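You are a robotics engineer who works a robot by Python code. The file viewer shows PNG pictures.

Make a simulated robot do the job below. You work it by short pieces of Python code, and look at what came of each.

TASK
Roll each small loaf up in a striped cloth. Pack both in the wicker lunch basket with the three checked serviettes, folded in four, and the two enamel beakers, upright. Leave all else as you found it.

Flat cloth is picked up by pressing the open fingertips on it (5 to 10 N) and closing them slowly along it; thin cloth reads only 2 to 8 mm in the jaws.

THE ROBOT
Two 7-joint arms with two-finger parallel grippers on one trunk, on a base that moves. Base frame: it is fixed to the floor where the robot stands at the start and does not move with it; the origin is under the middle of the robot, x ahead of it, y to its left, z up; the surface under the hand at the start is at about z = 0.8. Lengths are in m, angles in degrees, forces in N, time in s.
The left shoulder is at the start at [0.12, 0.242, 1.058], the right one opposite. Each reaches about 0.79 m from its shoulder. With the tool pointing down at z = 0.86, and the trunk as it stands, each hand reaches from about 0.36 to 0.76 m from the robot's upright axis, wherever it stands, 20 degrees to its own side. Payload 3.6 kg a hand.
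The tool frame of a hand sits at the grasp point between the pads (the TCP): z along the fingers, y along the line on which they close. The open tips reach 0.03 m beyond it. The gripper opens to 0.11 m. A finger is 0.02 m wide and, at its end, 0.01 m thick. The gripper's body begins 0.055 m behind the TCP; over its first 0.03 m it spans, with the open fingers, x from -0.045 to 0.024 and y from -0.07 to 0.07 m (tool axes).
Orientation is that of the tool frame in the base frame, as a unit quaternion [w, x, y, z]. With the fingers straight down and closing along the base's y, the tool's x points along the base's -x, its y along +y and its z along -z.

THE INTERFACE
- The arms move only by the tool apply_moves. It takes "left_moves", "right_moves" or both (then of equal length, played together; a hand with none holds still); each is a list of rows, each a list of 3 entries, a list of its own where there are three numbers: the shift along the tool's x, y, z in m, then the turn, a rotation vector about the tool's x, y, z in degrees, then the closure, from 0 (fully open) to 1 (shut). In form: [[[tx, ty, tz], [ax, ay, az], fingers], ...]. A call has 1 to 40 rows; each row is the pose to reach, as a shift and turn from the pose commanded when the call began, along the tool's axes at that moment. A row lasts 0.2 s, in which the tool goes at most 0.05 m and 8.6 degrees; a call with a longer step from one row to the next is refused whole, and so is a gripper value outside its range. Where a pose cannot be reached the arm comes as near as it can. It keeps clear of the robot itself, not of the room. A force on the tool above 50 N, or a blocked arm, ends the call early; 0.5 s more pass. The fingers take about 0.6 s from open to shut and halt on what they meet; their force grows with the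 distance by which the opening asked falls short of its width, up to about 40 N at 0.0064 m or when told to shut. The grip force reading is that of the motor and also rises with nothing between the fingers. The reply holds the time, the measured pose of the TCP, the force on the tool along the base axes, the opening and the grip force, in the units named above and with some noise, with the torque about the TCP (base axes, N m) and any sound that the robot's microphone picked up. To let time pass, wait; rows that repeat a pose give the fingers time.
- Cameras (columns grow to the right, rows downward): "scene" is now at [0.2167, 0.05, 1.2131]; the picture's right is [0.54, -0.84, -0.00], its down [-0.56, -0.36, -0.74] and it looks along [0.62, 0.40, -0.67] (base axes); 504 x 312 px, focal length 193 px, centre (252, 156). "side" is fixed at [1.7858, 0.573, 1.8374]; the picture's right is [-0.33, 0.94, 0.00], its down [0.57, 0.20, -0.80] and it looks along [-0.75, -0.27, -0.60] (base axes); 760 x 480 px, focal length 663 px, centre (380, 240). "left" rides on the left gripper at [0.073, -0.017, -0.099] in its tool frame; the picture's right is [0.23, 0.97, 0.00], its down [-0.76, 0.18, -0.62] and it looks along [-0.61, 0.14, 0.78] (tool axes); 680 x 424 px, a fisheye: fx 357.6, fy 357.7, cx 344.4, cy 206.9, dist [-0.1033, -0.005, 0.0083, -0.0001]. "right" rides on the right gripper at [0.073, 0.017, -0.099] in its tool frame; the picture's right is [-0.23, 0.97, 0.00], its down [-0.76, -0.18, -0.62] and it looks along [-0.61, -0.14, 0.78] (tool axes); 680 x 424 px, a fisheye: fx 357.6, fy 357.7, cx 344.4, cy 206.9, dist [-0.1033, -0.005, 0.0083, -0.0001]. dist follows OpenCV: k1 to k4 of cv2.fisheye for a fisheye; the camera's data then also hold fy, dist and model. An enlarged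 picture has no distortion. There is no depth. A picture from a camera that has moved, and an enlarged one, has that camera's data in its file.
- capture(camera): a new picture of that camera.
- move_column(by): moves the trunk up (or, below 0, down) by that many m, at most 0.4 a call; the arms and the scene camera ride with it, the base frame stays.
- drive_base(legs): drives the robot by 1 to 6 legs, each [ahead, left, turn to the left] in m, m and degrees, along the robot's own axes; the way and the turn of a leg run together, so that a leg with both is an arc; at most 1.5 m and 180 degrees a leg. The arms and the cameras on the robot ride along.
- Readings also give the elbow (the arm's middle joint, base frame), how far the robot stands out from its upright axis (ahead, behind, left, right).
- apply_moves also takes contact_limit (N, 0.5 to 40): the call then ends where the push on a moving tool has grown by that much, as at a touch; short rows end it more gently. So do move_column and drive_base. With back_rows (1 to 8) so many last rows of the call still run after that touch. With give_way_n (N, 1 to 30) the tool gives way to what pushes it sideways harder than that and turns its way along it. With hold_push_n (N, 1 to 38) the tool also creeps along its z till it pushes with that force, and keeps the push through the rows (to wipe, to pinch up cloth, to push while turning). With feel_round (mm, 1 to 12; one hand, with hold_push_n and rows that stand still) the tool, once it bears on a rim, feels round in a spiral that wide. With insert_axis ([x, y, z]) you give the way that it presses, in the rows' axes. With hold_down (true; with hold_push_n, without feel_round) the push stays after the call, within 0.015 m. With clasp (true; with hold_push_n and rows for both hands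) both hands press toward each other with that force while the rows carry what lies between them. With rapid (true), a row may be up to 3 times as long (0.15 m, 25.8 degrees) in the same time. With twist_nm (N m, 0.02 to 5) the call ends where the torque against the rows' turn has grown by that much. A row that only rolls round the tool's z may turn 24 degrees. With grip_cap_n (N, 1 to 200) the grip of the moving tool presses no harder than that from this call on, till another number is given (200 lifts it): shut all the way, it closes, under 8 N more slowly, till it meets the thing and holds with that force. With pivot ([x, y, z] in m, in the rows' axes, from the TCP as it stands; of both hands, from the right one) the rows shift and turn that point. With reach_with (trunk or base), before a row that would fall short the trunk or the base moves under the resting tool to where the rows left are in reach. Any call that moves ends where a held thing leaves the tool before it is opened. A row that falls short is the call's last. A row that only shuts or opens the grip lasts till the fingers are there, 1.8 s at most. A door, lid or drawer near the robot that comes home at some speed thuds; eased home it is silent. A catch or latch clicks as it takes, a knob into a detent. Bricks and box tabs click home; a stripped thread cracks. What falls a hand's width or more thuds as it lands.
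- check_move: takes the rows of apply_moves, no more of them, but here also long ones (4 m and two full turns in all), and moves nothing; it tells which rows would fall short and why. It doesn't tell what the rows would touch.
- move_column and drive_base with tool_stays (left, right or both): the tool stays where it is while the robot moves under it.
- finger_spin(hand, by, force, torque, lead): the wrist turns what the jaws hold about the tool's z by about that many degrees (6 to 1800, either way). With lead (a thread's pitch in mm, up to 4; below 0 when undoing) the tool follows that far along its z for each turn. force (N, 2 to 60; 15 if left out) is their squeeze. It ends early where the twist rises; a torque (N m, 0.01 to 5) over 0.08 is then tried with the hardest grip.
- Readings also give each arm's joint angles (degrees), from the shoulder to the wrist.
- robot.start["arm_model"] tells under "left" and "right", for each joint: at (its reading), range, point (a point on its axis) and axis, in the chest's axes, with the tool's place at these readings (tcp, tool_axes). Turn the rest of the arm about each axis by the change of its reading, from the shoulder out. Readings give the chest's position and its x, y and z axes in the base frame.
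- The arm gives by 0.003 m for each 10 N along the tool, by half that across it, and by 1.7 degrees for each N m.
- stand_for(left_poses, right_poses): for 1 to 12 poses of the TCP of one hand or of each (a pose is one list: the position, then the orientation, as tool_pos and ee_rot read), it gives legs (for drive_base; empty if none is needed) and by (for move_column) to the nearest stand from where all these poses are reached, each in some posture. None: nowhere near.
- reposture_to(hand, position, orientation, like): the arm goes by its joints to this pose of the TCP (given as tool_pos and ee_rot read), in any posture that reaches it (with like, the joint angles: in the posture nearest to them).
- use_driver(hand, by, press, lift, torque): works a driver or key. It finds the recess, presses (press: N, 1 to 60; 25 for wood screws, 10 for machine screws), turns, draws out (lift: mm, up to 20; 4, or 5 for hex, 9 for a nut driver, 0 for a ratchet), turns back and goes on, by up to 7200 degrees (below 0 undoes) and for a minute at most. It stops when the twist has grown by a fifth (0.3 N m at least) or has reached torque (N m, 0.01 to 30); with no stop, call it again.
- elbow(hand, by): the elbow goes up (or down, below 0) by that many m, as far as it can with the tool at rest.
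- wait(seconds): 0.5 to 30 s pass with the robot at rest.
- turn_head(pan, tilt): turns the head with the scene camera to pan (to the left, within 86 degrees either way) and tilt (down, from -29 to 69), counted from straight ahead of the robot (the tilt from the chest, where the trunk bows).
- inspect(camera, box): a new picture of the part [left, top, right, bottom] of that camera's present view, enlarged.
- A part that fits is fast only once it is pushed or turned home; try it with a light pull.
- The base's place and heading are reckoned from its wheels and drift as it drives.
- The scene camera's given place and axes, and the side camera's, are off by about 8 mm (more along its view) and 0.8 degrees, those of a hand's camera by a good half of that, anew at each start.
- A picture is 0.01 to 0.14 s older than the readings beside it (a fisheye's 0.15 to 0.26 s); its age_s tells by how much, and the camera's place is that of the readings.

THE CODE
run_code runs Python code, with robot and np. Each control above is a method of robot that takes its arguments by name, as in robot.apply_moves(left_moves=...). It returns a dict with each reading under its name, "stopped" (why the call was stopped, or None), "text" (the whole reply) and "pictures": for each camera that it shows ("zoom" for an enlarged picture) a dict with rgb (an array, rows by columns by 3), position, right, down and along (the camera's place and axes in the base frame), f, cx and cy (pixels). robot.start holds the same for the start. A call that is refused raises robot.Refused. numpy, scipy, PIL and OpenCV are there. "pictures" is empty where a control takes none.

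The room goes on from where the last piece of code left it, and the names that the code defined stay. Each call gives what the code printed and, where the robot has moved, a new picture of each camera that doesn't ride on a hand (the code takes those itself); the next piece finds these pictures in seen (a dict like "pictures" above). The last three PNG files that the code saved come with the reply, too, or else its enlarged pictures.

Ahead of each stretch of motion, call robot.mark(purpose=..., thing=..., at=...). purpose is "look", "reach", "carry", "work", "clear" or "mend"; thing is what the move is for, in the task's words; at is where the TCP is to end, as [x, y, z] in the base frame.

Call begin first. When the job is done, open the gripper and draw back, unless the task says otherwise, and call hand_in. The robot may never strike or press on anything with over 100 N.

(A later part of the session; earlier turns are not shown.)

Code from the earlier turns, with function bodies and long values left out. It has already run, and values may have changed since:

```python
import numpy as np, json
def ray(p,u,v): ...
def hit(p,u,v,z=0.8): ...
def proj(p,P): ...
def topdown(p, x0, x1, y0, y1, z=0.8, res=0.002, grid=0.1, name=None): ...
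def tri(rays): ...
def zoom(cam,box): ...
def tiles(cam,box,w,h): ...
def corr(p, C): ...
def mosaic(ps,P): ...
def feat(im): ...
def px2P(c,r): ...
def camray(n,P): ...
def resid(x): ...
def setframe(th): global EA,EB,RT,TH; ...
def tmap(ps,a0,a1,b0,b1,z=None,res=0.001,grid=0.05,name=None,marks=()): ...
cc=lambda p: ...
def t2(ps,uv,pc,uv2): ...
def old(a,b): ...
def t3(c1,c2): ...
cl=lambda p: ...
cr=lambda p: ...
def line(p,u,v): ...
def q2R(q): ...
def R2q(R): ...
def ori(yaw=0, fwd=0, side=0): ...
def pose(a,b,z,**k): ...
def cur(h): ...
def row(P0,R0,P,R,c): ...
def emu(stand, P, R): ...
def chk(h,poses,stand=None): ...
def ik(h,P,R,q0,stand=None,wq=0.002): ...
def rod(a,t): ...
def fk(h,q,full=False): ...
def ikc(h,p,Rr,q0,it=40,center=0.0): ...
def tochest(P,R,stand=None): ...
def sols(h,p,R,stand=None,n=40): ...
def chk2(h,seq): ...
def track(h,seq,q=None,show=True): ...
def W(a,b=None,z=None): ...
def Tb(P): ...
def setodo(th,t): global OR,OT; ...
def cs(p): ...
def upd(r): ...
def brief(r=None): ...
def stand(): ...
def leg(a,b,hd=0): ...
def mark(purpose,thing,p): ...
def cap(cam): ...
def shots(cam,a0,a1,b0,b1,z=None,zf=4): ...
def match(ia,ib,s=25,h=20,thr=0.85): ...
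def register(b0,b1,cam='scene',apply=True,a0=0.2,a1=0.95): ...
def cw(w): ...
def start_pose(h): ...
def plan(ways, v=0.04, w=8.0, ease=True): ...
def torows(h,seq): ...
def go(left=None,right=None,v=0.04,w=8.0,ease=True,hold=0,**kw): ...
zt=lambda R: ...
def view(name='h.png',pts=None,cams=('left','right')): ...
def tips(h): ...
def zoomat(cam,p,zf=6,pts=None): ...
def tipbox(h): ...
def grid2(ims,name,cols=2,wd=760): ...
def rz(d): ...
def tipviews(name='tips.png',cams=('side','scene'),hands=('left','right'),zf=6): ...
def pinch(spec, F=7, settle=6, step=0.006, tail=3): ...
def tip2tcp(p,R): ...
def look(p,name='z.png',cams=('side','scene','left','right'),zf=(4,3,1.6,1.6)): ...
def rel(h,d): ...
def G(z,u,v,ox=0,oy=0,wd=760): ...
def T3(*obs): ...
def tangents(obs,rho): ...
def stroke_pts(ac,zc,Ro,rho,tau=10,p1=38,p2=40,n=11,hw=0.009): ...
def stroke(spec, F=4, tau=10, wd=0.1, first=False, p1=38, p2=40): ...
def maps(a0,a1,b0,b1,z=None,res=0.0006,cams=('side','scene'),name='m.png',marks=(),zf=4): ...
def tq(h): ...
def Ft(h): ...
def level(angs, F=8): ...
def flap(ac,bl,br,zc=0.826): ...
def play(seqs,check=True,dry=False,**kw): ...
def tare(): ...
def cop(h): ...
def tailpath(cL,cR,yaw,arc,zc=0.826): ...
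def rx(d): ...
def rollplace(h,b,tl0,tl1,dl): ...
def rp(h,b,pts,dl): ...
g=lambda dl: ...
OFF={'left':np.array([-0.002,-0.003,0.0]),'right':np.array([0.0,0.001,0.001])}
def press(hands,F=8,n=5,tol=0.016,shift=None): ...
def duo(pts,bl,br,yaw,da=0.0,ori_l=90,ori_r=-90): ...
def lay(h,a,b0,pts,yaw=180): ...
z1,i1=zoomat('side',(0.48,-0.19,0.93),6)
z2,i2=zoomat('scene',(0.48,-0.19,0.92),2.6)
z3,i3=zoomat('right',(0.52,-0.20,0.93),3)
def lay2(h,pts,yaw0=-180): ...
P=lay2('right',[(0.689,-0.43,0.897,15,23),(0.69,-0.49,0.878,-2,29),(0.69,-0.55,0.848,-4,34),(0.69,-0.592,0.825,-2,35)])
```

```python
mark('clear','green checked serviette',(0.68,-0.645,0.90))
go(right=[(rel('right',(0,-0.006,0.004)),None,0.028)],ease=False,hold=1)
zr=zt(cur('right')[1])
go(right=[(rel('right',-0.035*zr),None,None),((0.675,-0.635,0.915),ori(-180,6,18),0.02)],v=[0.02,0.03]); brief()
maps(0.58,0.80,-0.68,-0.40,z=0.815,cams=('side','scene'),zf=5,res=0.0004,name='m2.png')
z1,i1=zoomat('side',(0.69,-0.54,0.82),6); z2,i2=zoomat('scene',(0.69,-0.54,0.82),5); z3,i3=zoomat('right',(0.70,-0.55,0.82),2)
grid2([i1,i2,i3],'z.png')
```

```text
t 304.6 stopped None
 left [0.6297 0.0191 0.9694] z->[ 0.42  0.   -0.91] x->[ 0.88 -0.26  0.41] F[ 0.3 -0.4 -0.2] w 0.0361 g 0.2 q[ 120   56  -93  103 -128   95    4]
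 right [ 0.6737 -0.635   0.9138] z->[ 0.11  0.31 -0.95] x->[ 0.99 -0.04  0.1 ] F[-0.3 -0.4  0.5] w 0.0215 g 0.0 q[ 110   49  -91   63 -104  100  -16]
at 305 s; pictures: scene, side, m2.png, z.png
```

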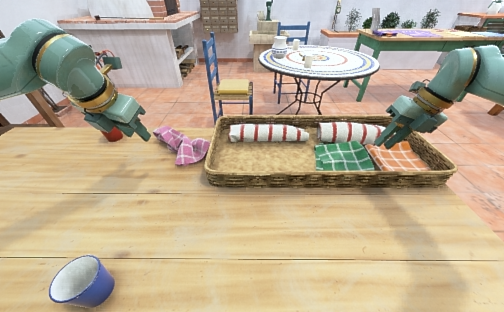

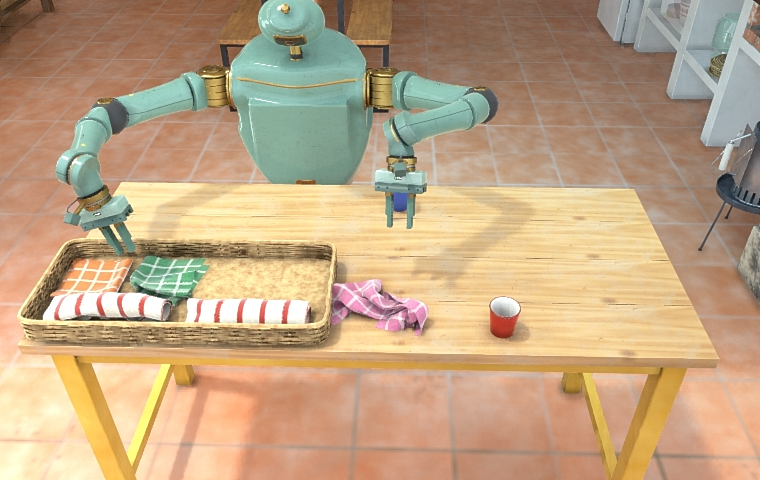

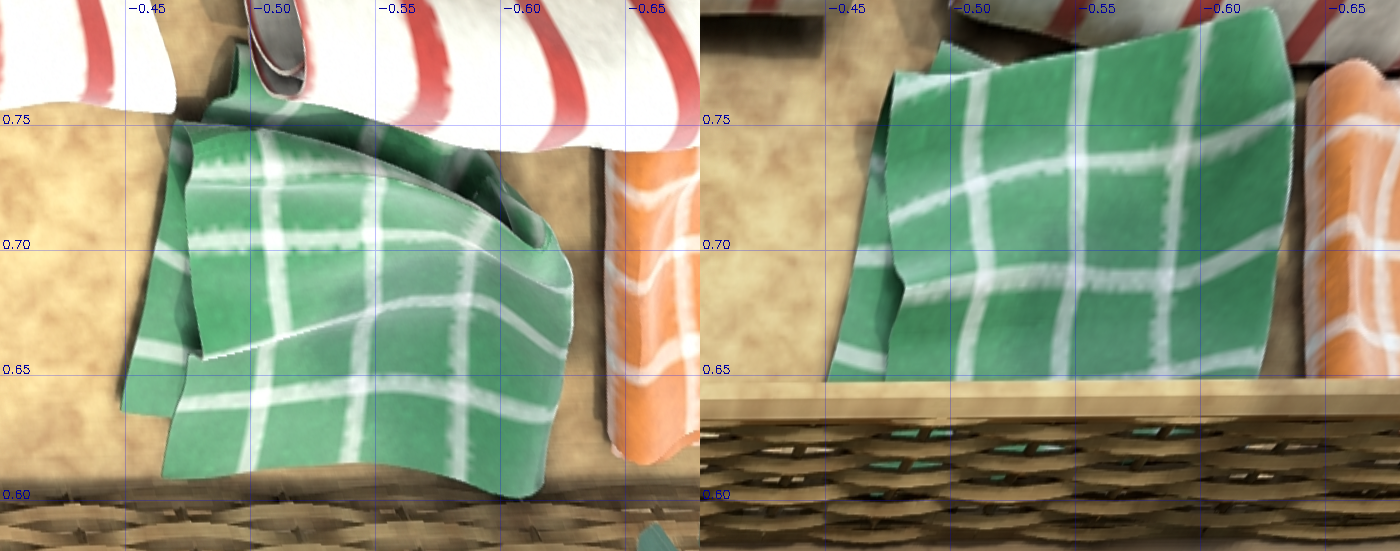

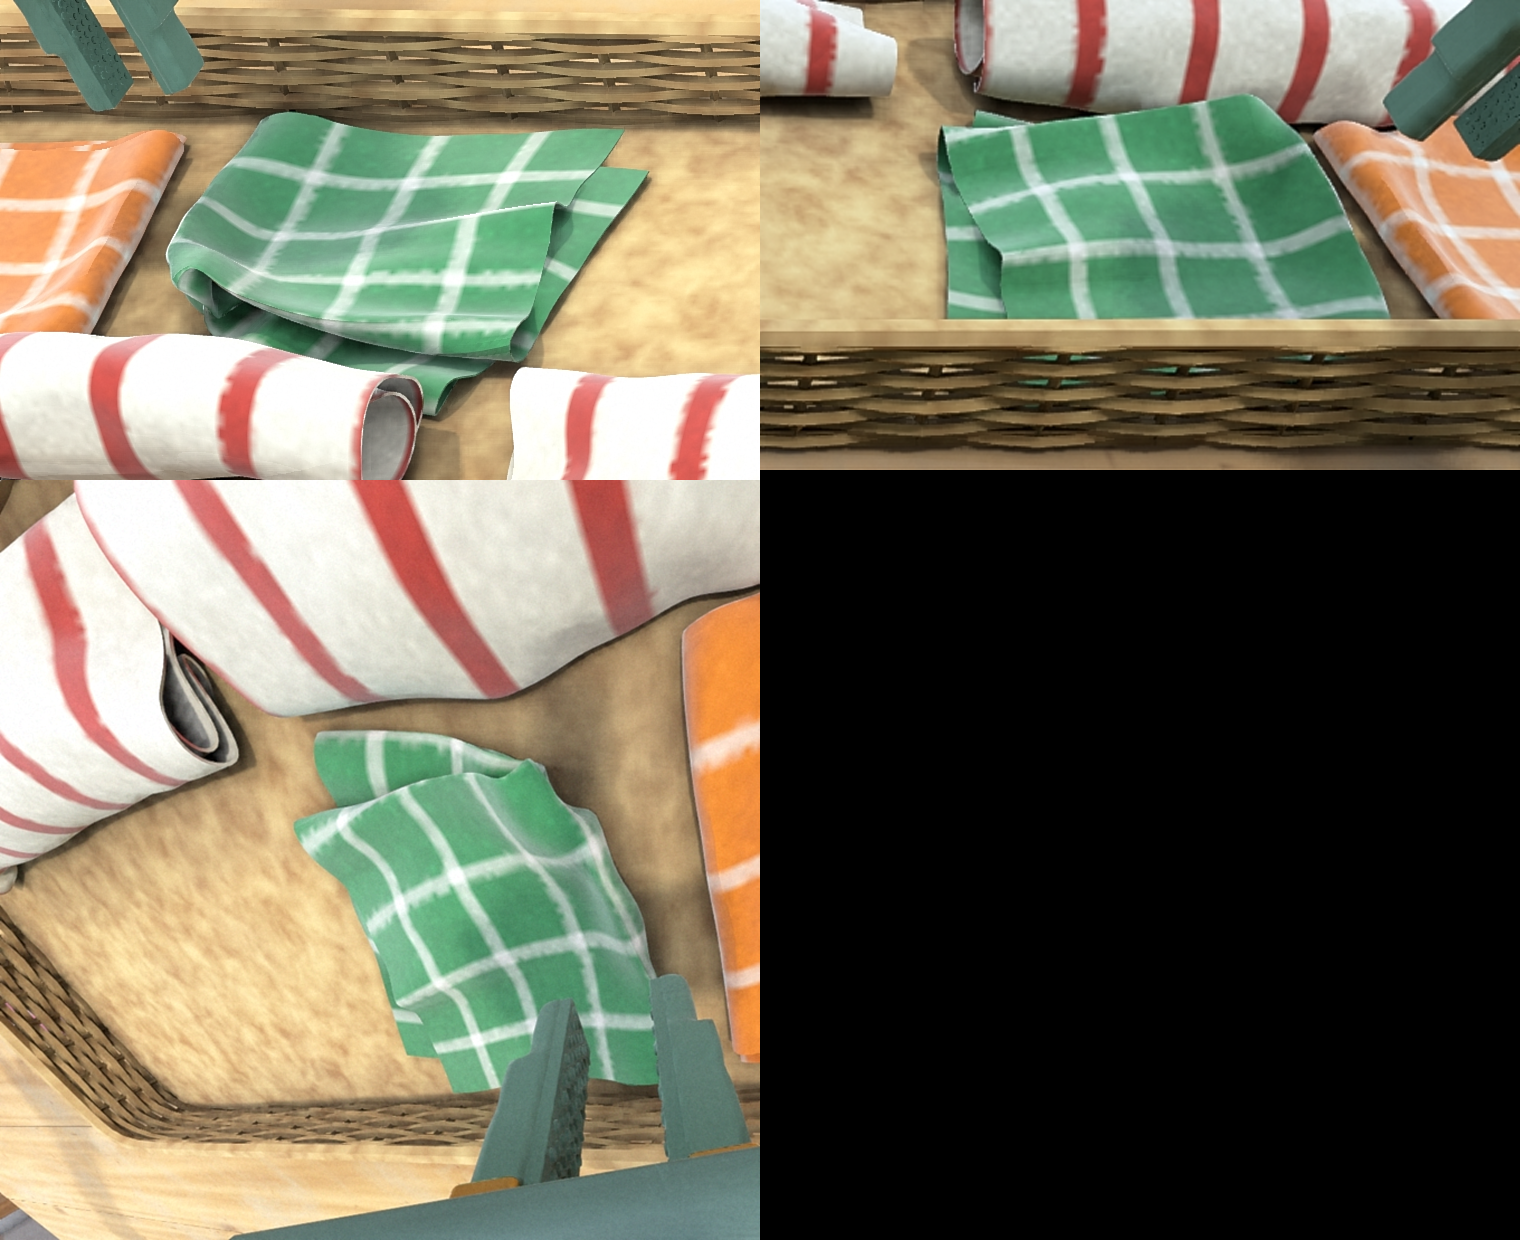

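```python
for n,s,c in [('x1',(452,277),(1043,183)),('x2',(353,282),(1128,178)),('x3',(252,268),(1221,173)),('ridge end',(557,204),(1003,258)),('y1',(468,216),(1078,250)),('y2',(378,231),(1162,247)),('y3',(280,236),(1257,251)),('spine far',(187,268),(1240,96)),('spine w1',(172,243),(1290,140)),('spine w2',(195,212),(1347,222)),('crease L',(517,350),(940,128)),('low crease L',(437,414),(975,112))]:
    print(n,T3(G(z1,*s),G(z2,*c,760)))
print('spine far2',T3(G(z2,1240,96,760),G(z3,530,760,0,480)))
print('spine near',T3(G(z1,275,113),G(z3,655,1083,0,480)))
print('hem top',T3(G(z1,624,129),G(z3,454,1093,0,480)),'hem low',T3(G(z1,648,171),G(z3,408,1055,0,480)))
```

```text
x1 (array([ 0.7166, -0.5045,  0.8269]), array([0.0002, 0.0002]))
x2 (array([ 0.7206, -0.542 ,  0.8267]), array([0.0002, 0.0002]))
x3 (array([ 0.7194, -0.5802,  0.8312]), array([0.0013, 0.0013]))
ridge end (array([ 0.6704, -0.4753,  0.8262]), array([0.0004, 0.0004]))
y1 (array([ 0.6776, -0.5086,  0.8247]), array([0.0006, 0.0006]))
y2 (array([ 0.6832, -0.5446,  0.8211]), array([0., 0.]))
y3 (array([ 0.6841, -0.5843,  0.8184]), array([0.0001, 0.0001]))
spine far (array([ 0.7452, -0.5917,  0.8527]), array([0.002, 0.002]))
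spine w1 (array([ 0.7234, -0.6062,  0.8462]), array([0.0022, 0.0022]))
spine w2 (array([ 0.686 , -0.6154,  0.8322]), array([0.0006, 0.0006]))
crease L (array([ 0.7558, -0.4698,  0.8253]), array([0.0014, 0.0014]))
low crease L (array([ 0.7817, -0.4947,  0.8152]), array([0.0007, 0.0007]))
spine far2 (array([ 0.7499, -0.5974,  0.8445]), array([0.0042, 0.0042]))
spine near (array([ 0.6147, -0.6071,  0.8249]), array([0.0004, 0.0004]))
hem top (array([ 0.6041, -0.4666,  0.8112]), array([0.0001, 0.0001])) hem low (array([ 0.6341, -0.449 ,  0.8137]), array([0.0001, 0.0001]))
at 305 s; pictures: none, as the robot has not moved
```

```python
RR=ori(-180,14,4)
def tp(h,pts,R,w=None): return [(tip2tcp(p,R)-OFF[h],R,w) for p in pts]
P=tp('right',[(0.733,-0.598,0.875),(0.737,-0.596,0.835)],RR,0.0)
go(right=P+tp('right',[(0.74,-0.596,0.815),(0.75,-0.5,0.82)],RR,0.0),dry=True)
mark('work','green checked serviette',P[-1][0])
go(right=P,v=[0.03,0.015]); tare()
go(right=tp('right',[(0.738,-0.595,0.8125)],RR,0.0),v=0.006,contact_limit=4); brief()
print(Tb(cur('right')[0])+0.03*zt(cur('right')[1]))
z1,i1=zoomat('side',(0.69,-0.54,0.82),6); z2,i2=zoomat('scene',(0.69,-0.54,0.82),5); z3,i3=zoomat('right',(0.72,-0.57,0.82),1.6)
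grid2([i1,i2,i3],'z.png')
```

```text
7 rows every row is in reach
tare {'left': (array([ 0. , -0.3, -0.1]), array([ 0.05, -0.01,  0.02])), 'right': (array([ 0. , -0.3,  0.7]), array([0.02, 0.  , 0.  ]))}
STOP stopped in row 5 (right hand): the force on the tool changed by as much as was asked; the commanded pose now lies on the row's line, as far along as the tool got
note: ["stopped in row 5 (right hand): the force on the tool changed by as much as was asked; the commanded pose now lies on the row's line, as far along as the tool got"]
t 307.9 stopped stopped in row 5 (right hand): the force on the tool changed by as much as was asked; the commanded pose now lies on the row's line, as far along as the tool got
 left [0.6296 0.0192 0.9695] z->[ 0.42  0.   -0.91] x->[ 0.88 -0.26  0.41] F[ 0.1 -0.  -0.3] w 0.0361 g 0.0 q[ 120   56  -93  103 -128   96    4]
 right [ 0.73   -0.5982  0.8436] z->[ 0.24  0.07 -0.97] x->[ 0.97 -0.02  0.24] F[ 0.4 -0.2  3.2] w 0.0000 g 30.9 q[ 104   38  -93   59 -115   85   -3]
[ 0.73720694 -0.59612908  0.81454823]
at 308 s; pictures: scene, side, z.png
```

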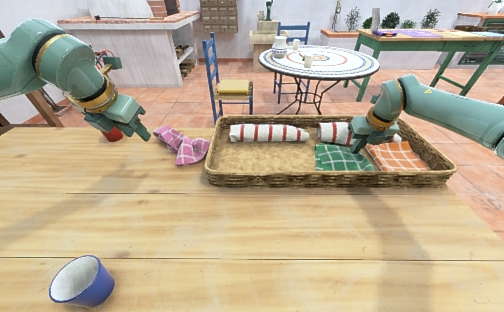

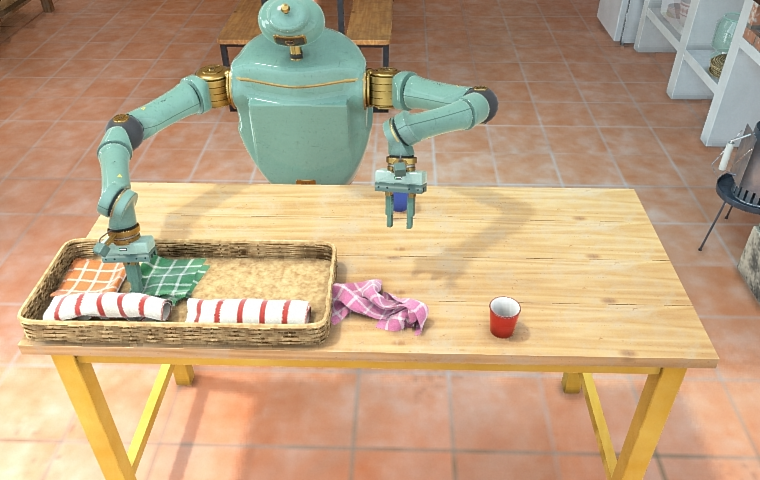

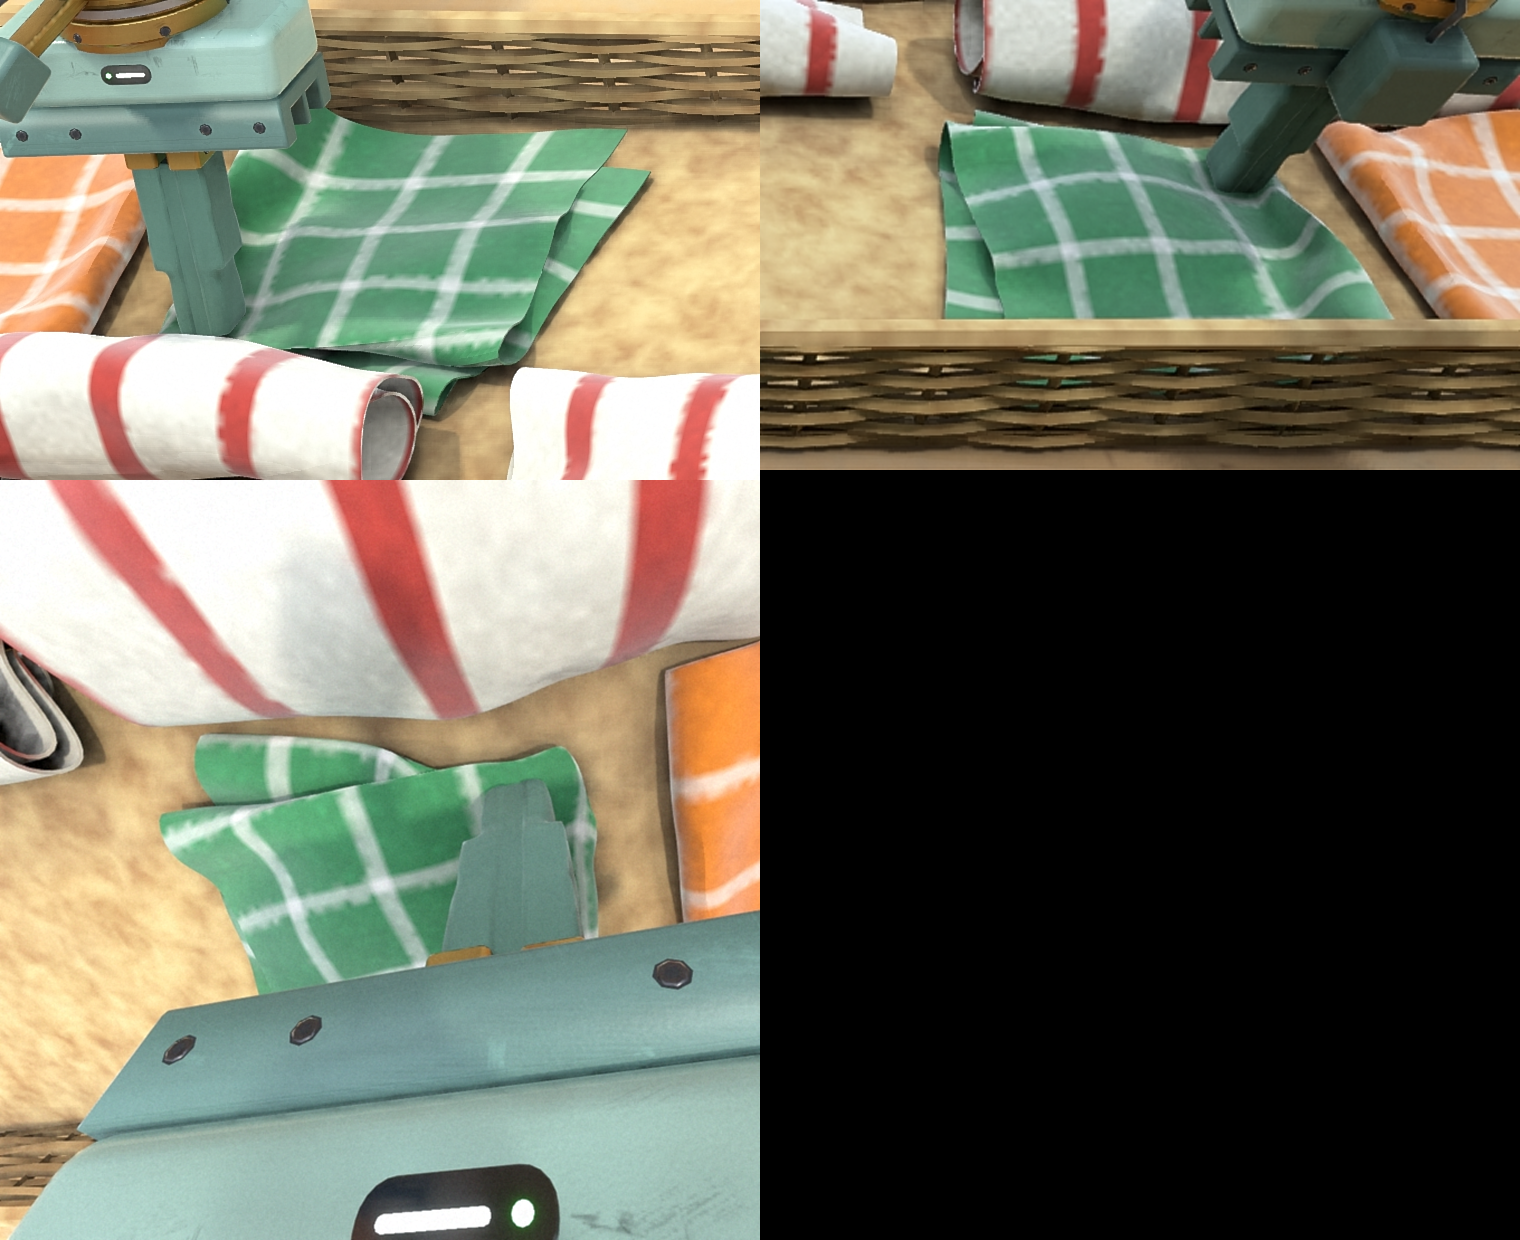

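```python
RR2=ori(-180,16,2)
P=tp('right',[(0.739,-0.592,0.8185),(0.742,-0.56,0.819),(0.748,-0.525,0.819),(0.756,-0.50,0.8195),(0.752,-0.495,0.85),(0.70,-0.46,0.905)],RR2,0.0)
mark('work','green checked serviette',P[3][0])
go(right=P,v=[0.008,0.014,0.016,0.014,0.025,0.035]); brief()
maps(0.58,0.80,-0.68,-0.40,z=0.815,cams=('side','scene'),zf=5,res=0.0004,name='m2.png')
z1,i1=zoomat('side',(0.69,-0.54,0.82),6); z2,i2=zoomat('scene',(0.69,-0.54,0.82),5); z3,i3=zoomat('right',(0.72,-0.55,0.82),2)
grid2([i1,i2,i3],'z.png')
```

```text
t 310.8 stopped None
 left [0.6298 0.0191 0.9694] z->[ 0.42  0.   -0.91] x->[ 0.88 -0.26  0.41] F[ 0.3 -0.1 -0.5] w 0.0361 g 0.0 q[ 120   56  -93  103 -128   96    4]
 right [ 0.6915 -0.462   0.9331] z->[ 0.28  0.03 -0.96] x->[ 0.96 -0.01  0.28] F[ 0.4 -0.2  0.4] w 0.0000 g 30.6 q[ 115   32  -94   79 -122   95   19]
at 311 s; pictures: scene, side, m2.png, z.png
```

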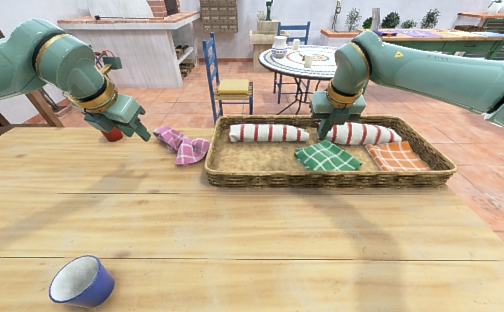

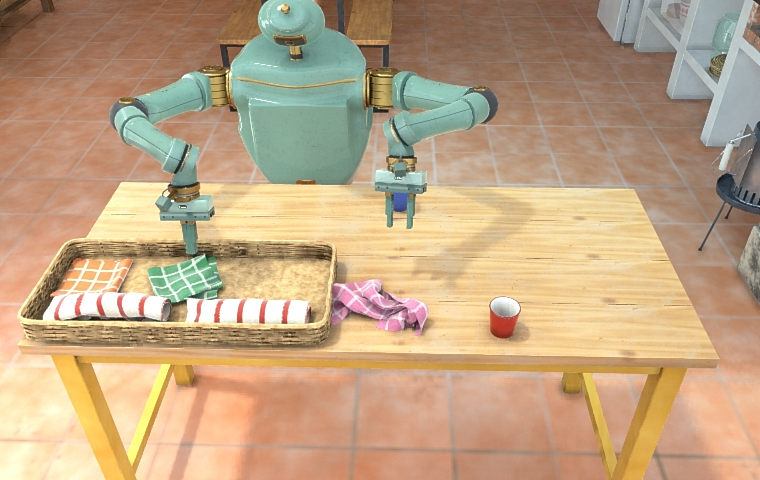

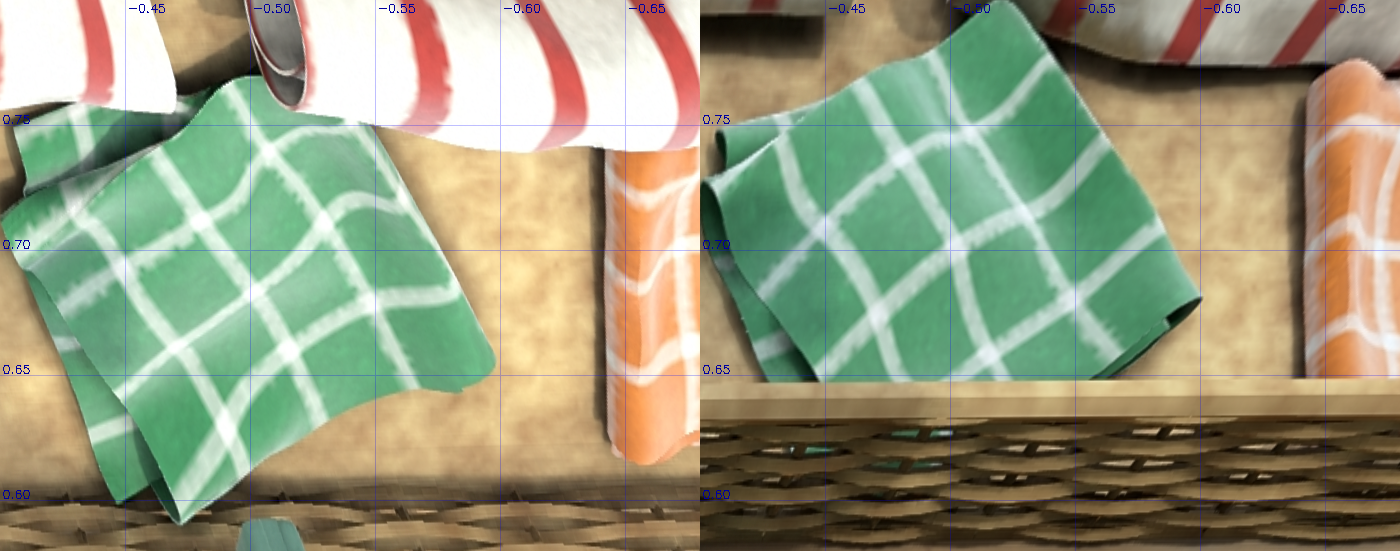

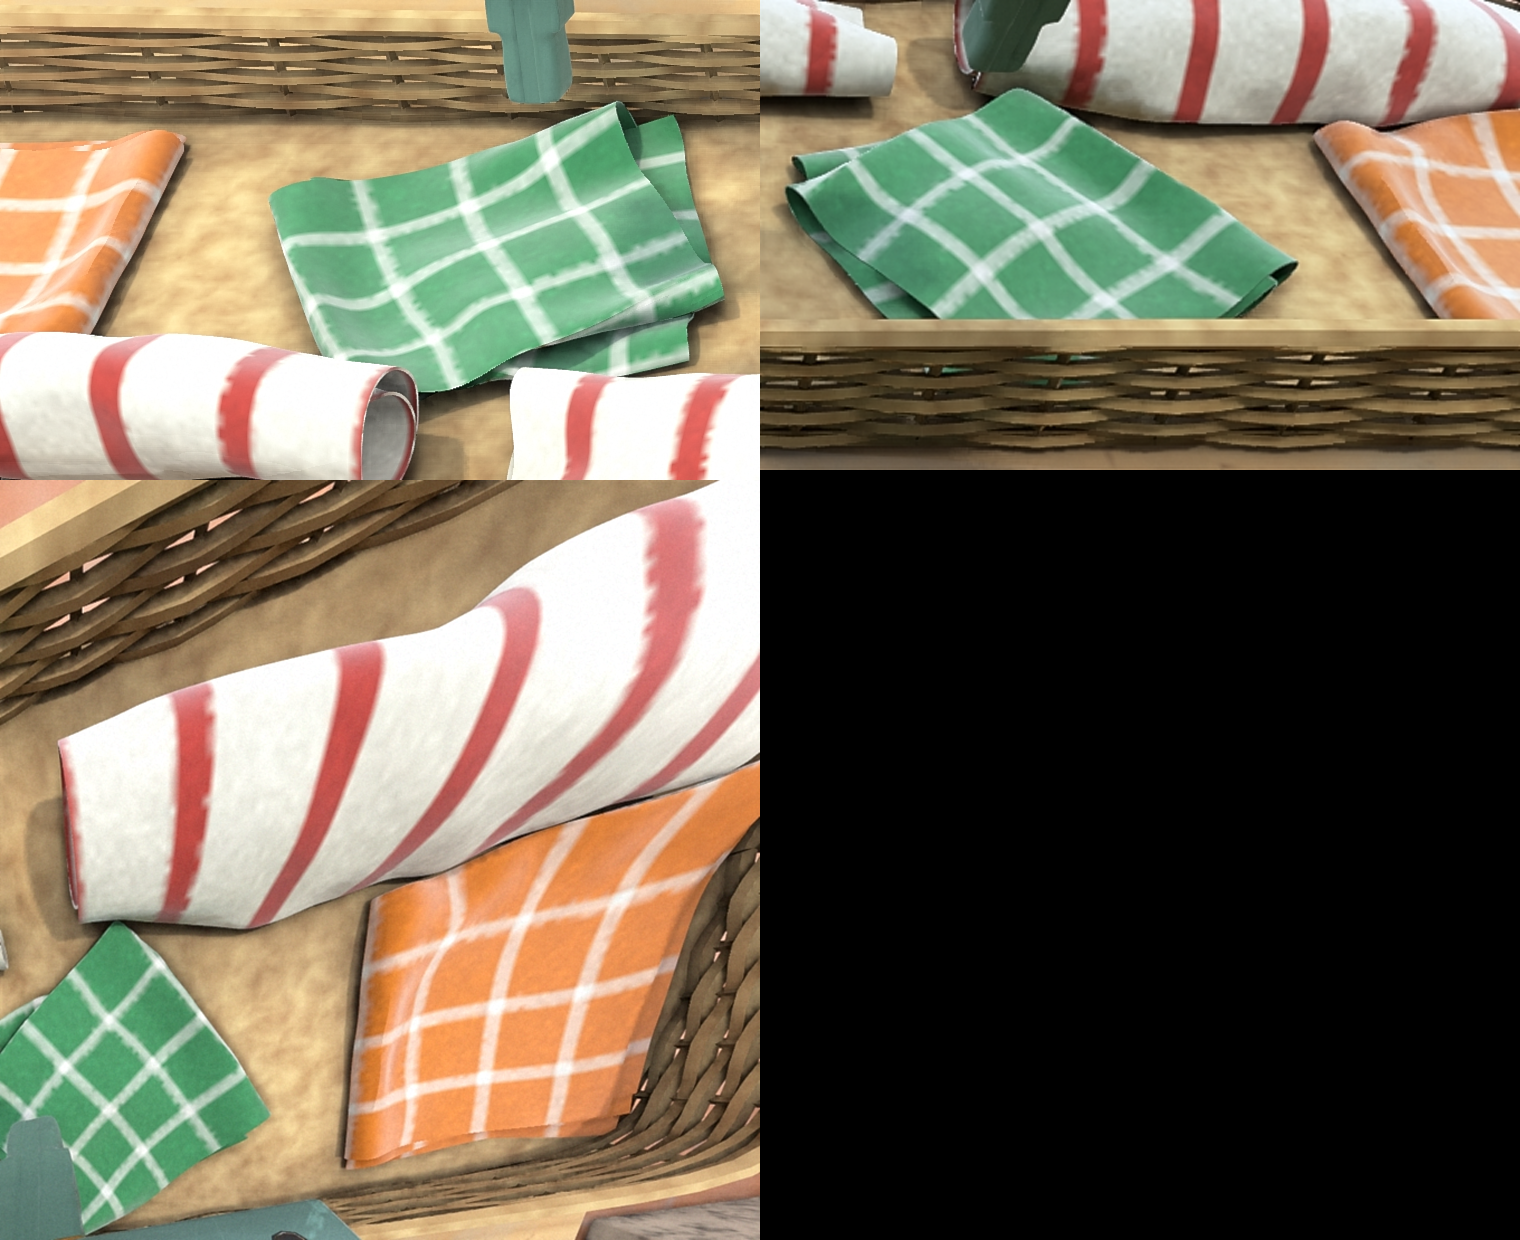

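```python
RR2=ori(-180,16,2)
P=tp('right',[(0.745,-0.497,0.86),(0.756,-0.503,0.835),(0.756,-0.504,0.8175),(0.750,-0.53,0.8175),(0.744,-0.565,0.8175),(0.742,-0.603,0.8175)],RR2,0.0)
mark('mend','green checked serviette',P[-1][0])
go(right=P,v=[0.035,0.02,0.01,0.012,0.014,0.012],hold=1); brief()
maps(0.58,0.80,-0.68,-0.40,z=0.815,cams=('side','scene'),zf=5,res=0.0004,name='m2.png')
z1,i1=zoomat('side',(0.69,-0.54,0.82),6); z2,i2=zoomat('scene',(0.69,-0.54,0.82),5); z3,i3=zoomat('right',(0.72,-0.55,0.82),1.6)
grid2([i1,i2,i3],'z.png')
```

```text
t 314.1 stopped None
 left [0.6298 0.0191 0.9695] z->[ 0.42  0.   -0.91] x->[ 0.88 -0.26  0.41] F[-0.  -0.4 -0.2] w 0.0361 g 0.1 q[ 120   56  -93  103 -128   96    4]
 right [ 0.7337 -0.6047  0.8453] z->[ 0.28  0.03 -0.96] x->[ 0.96 -0.01  0.28] F[ 0.  -0.2  0.6] w 0.0000 g 30.8 q[ 104   39  -93   61 -117   83    0]
at 314 s; pictures: scene, side, m2.png, z.png
```

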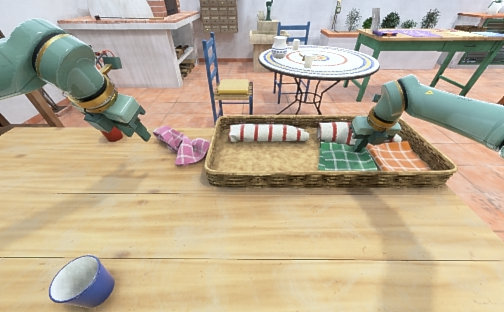

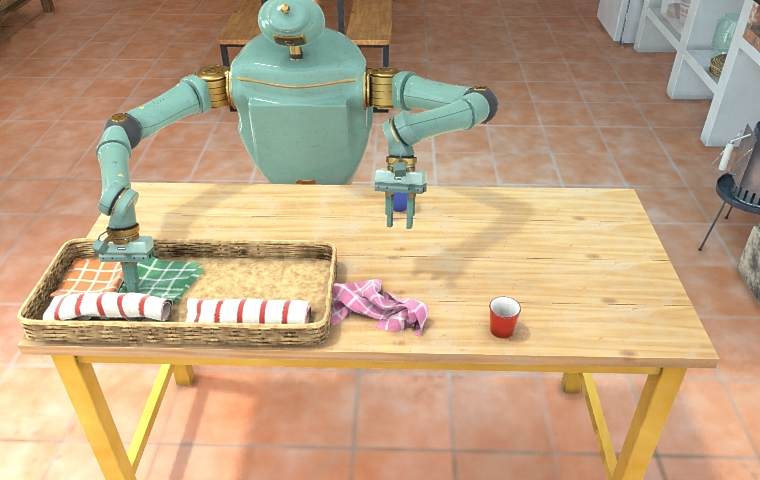

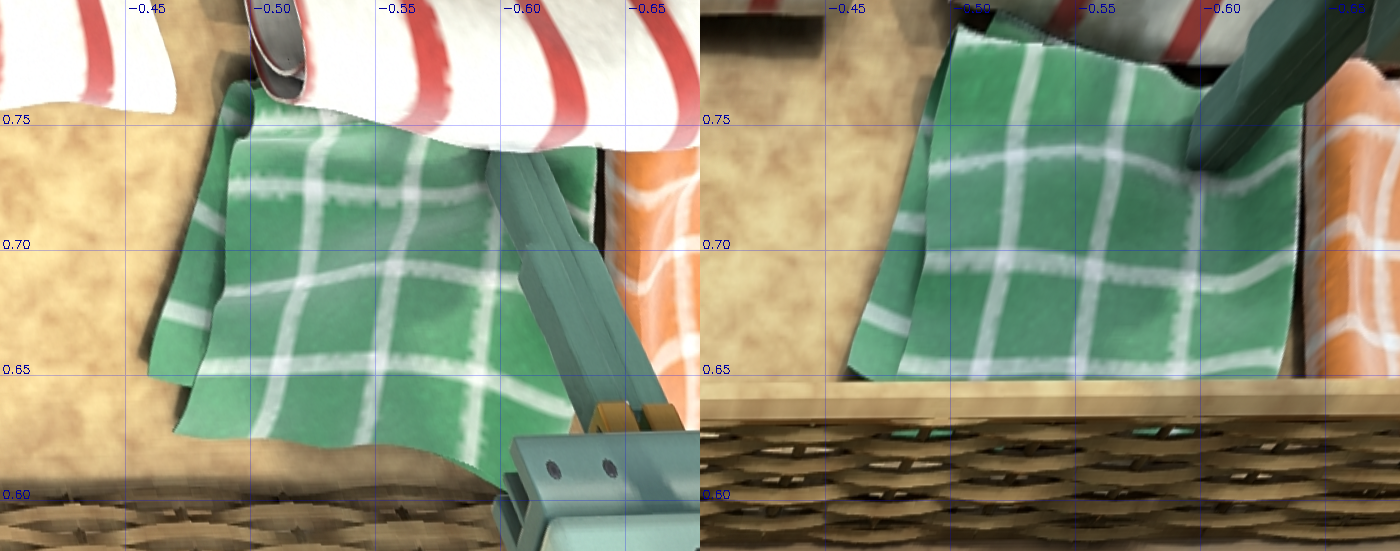

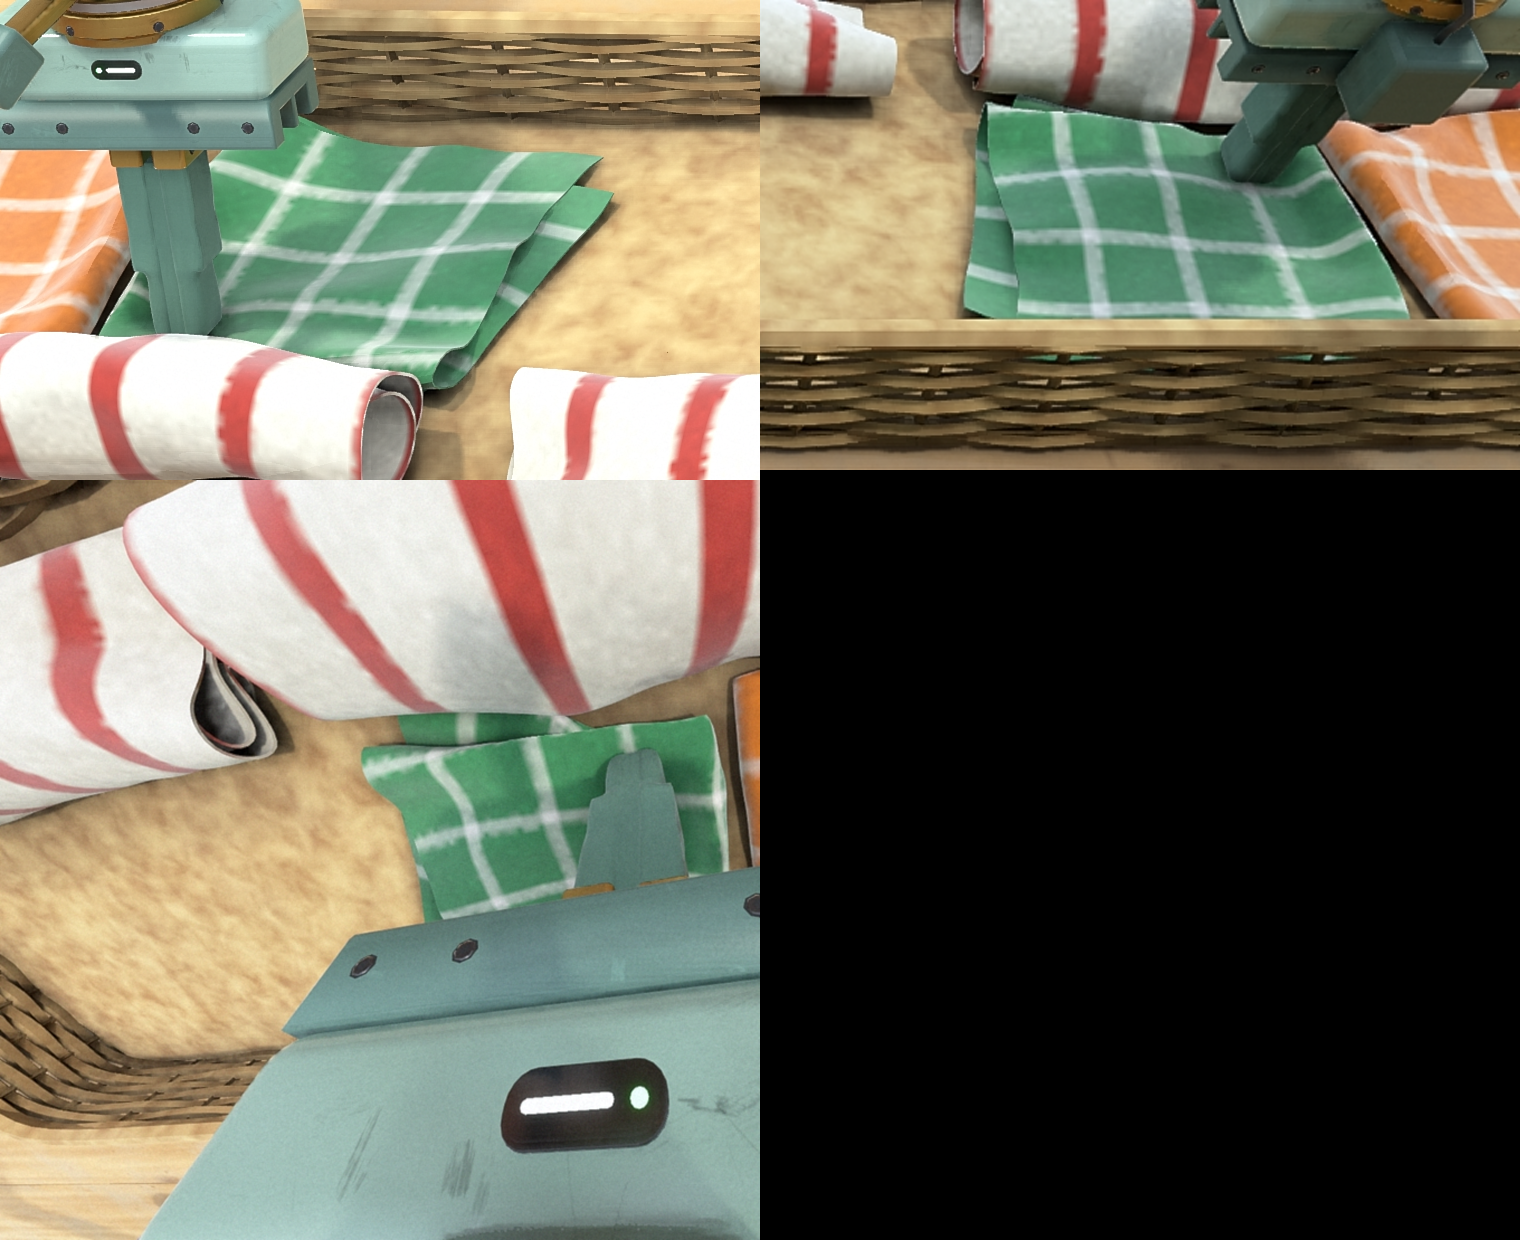

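```python
P=tp('right',[(0.741,-0.603,0.85),(0.70,-0.56,0.915)],RR2,None); P[-1]=(P[-1][0],P[-1][1],0.03)
mark('clear','green checked serviette',P[-1][0])
go(right=P,v=[0.02,0.035]); brief()
z1,i1=zoomat('side',(0.69,-0.55,0.82),6); z2,i2=zoomat('scene',(0.69,-0.55,0.82),5); z3,i3=zoomat('right',(0.70,-0.55,0.82),2)
grid2([i1,i2,i3],'z.png')
p1,j1=zoomat('side',(0.76,-0.03,0.82),6); p2,j2=zoomat('scene',(0.76,-0.03,0.82),6); p3,j3=zoomat('left',(0.73,-0.05,0.82),2.2)
grid2([j1,j2,j3],'pk.png')
```

```text
t 315.8 stopped None
 left [0.6298 0.0191 0.9694] z->[ 0.42  0.   -0.91] x->[ 0.88 -0.26  0.41] F[ 0.1 -0.4 -0.1] w 0.0361 g 0.1 q[ 120   56  -93  103 -128   96    4]
 right [ 0.6913 -0.5622  0.9425] z->[ 0.28  0.03 -0.96] x->[ 0.96 -0.01  0.28] F[ 0.2 -0.5  0.1] w 0.0299 g 0.1 q[ 116   43  -94   78 -120   96    7]
at 316 s; pictures: scene, side, z.png, pk.png
```

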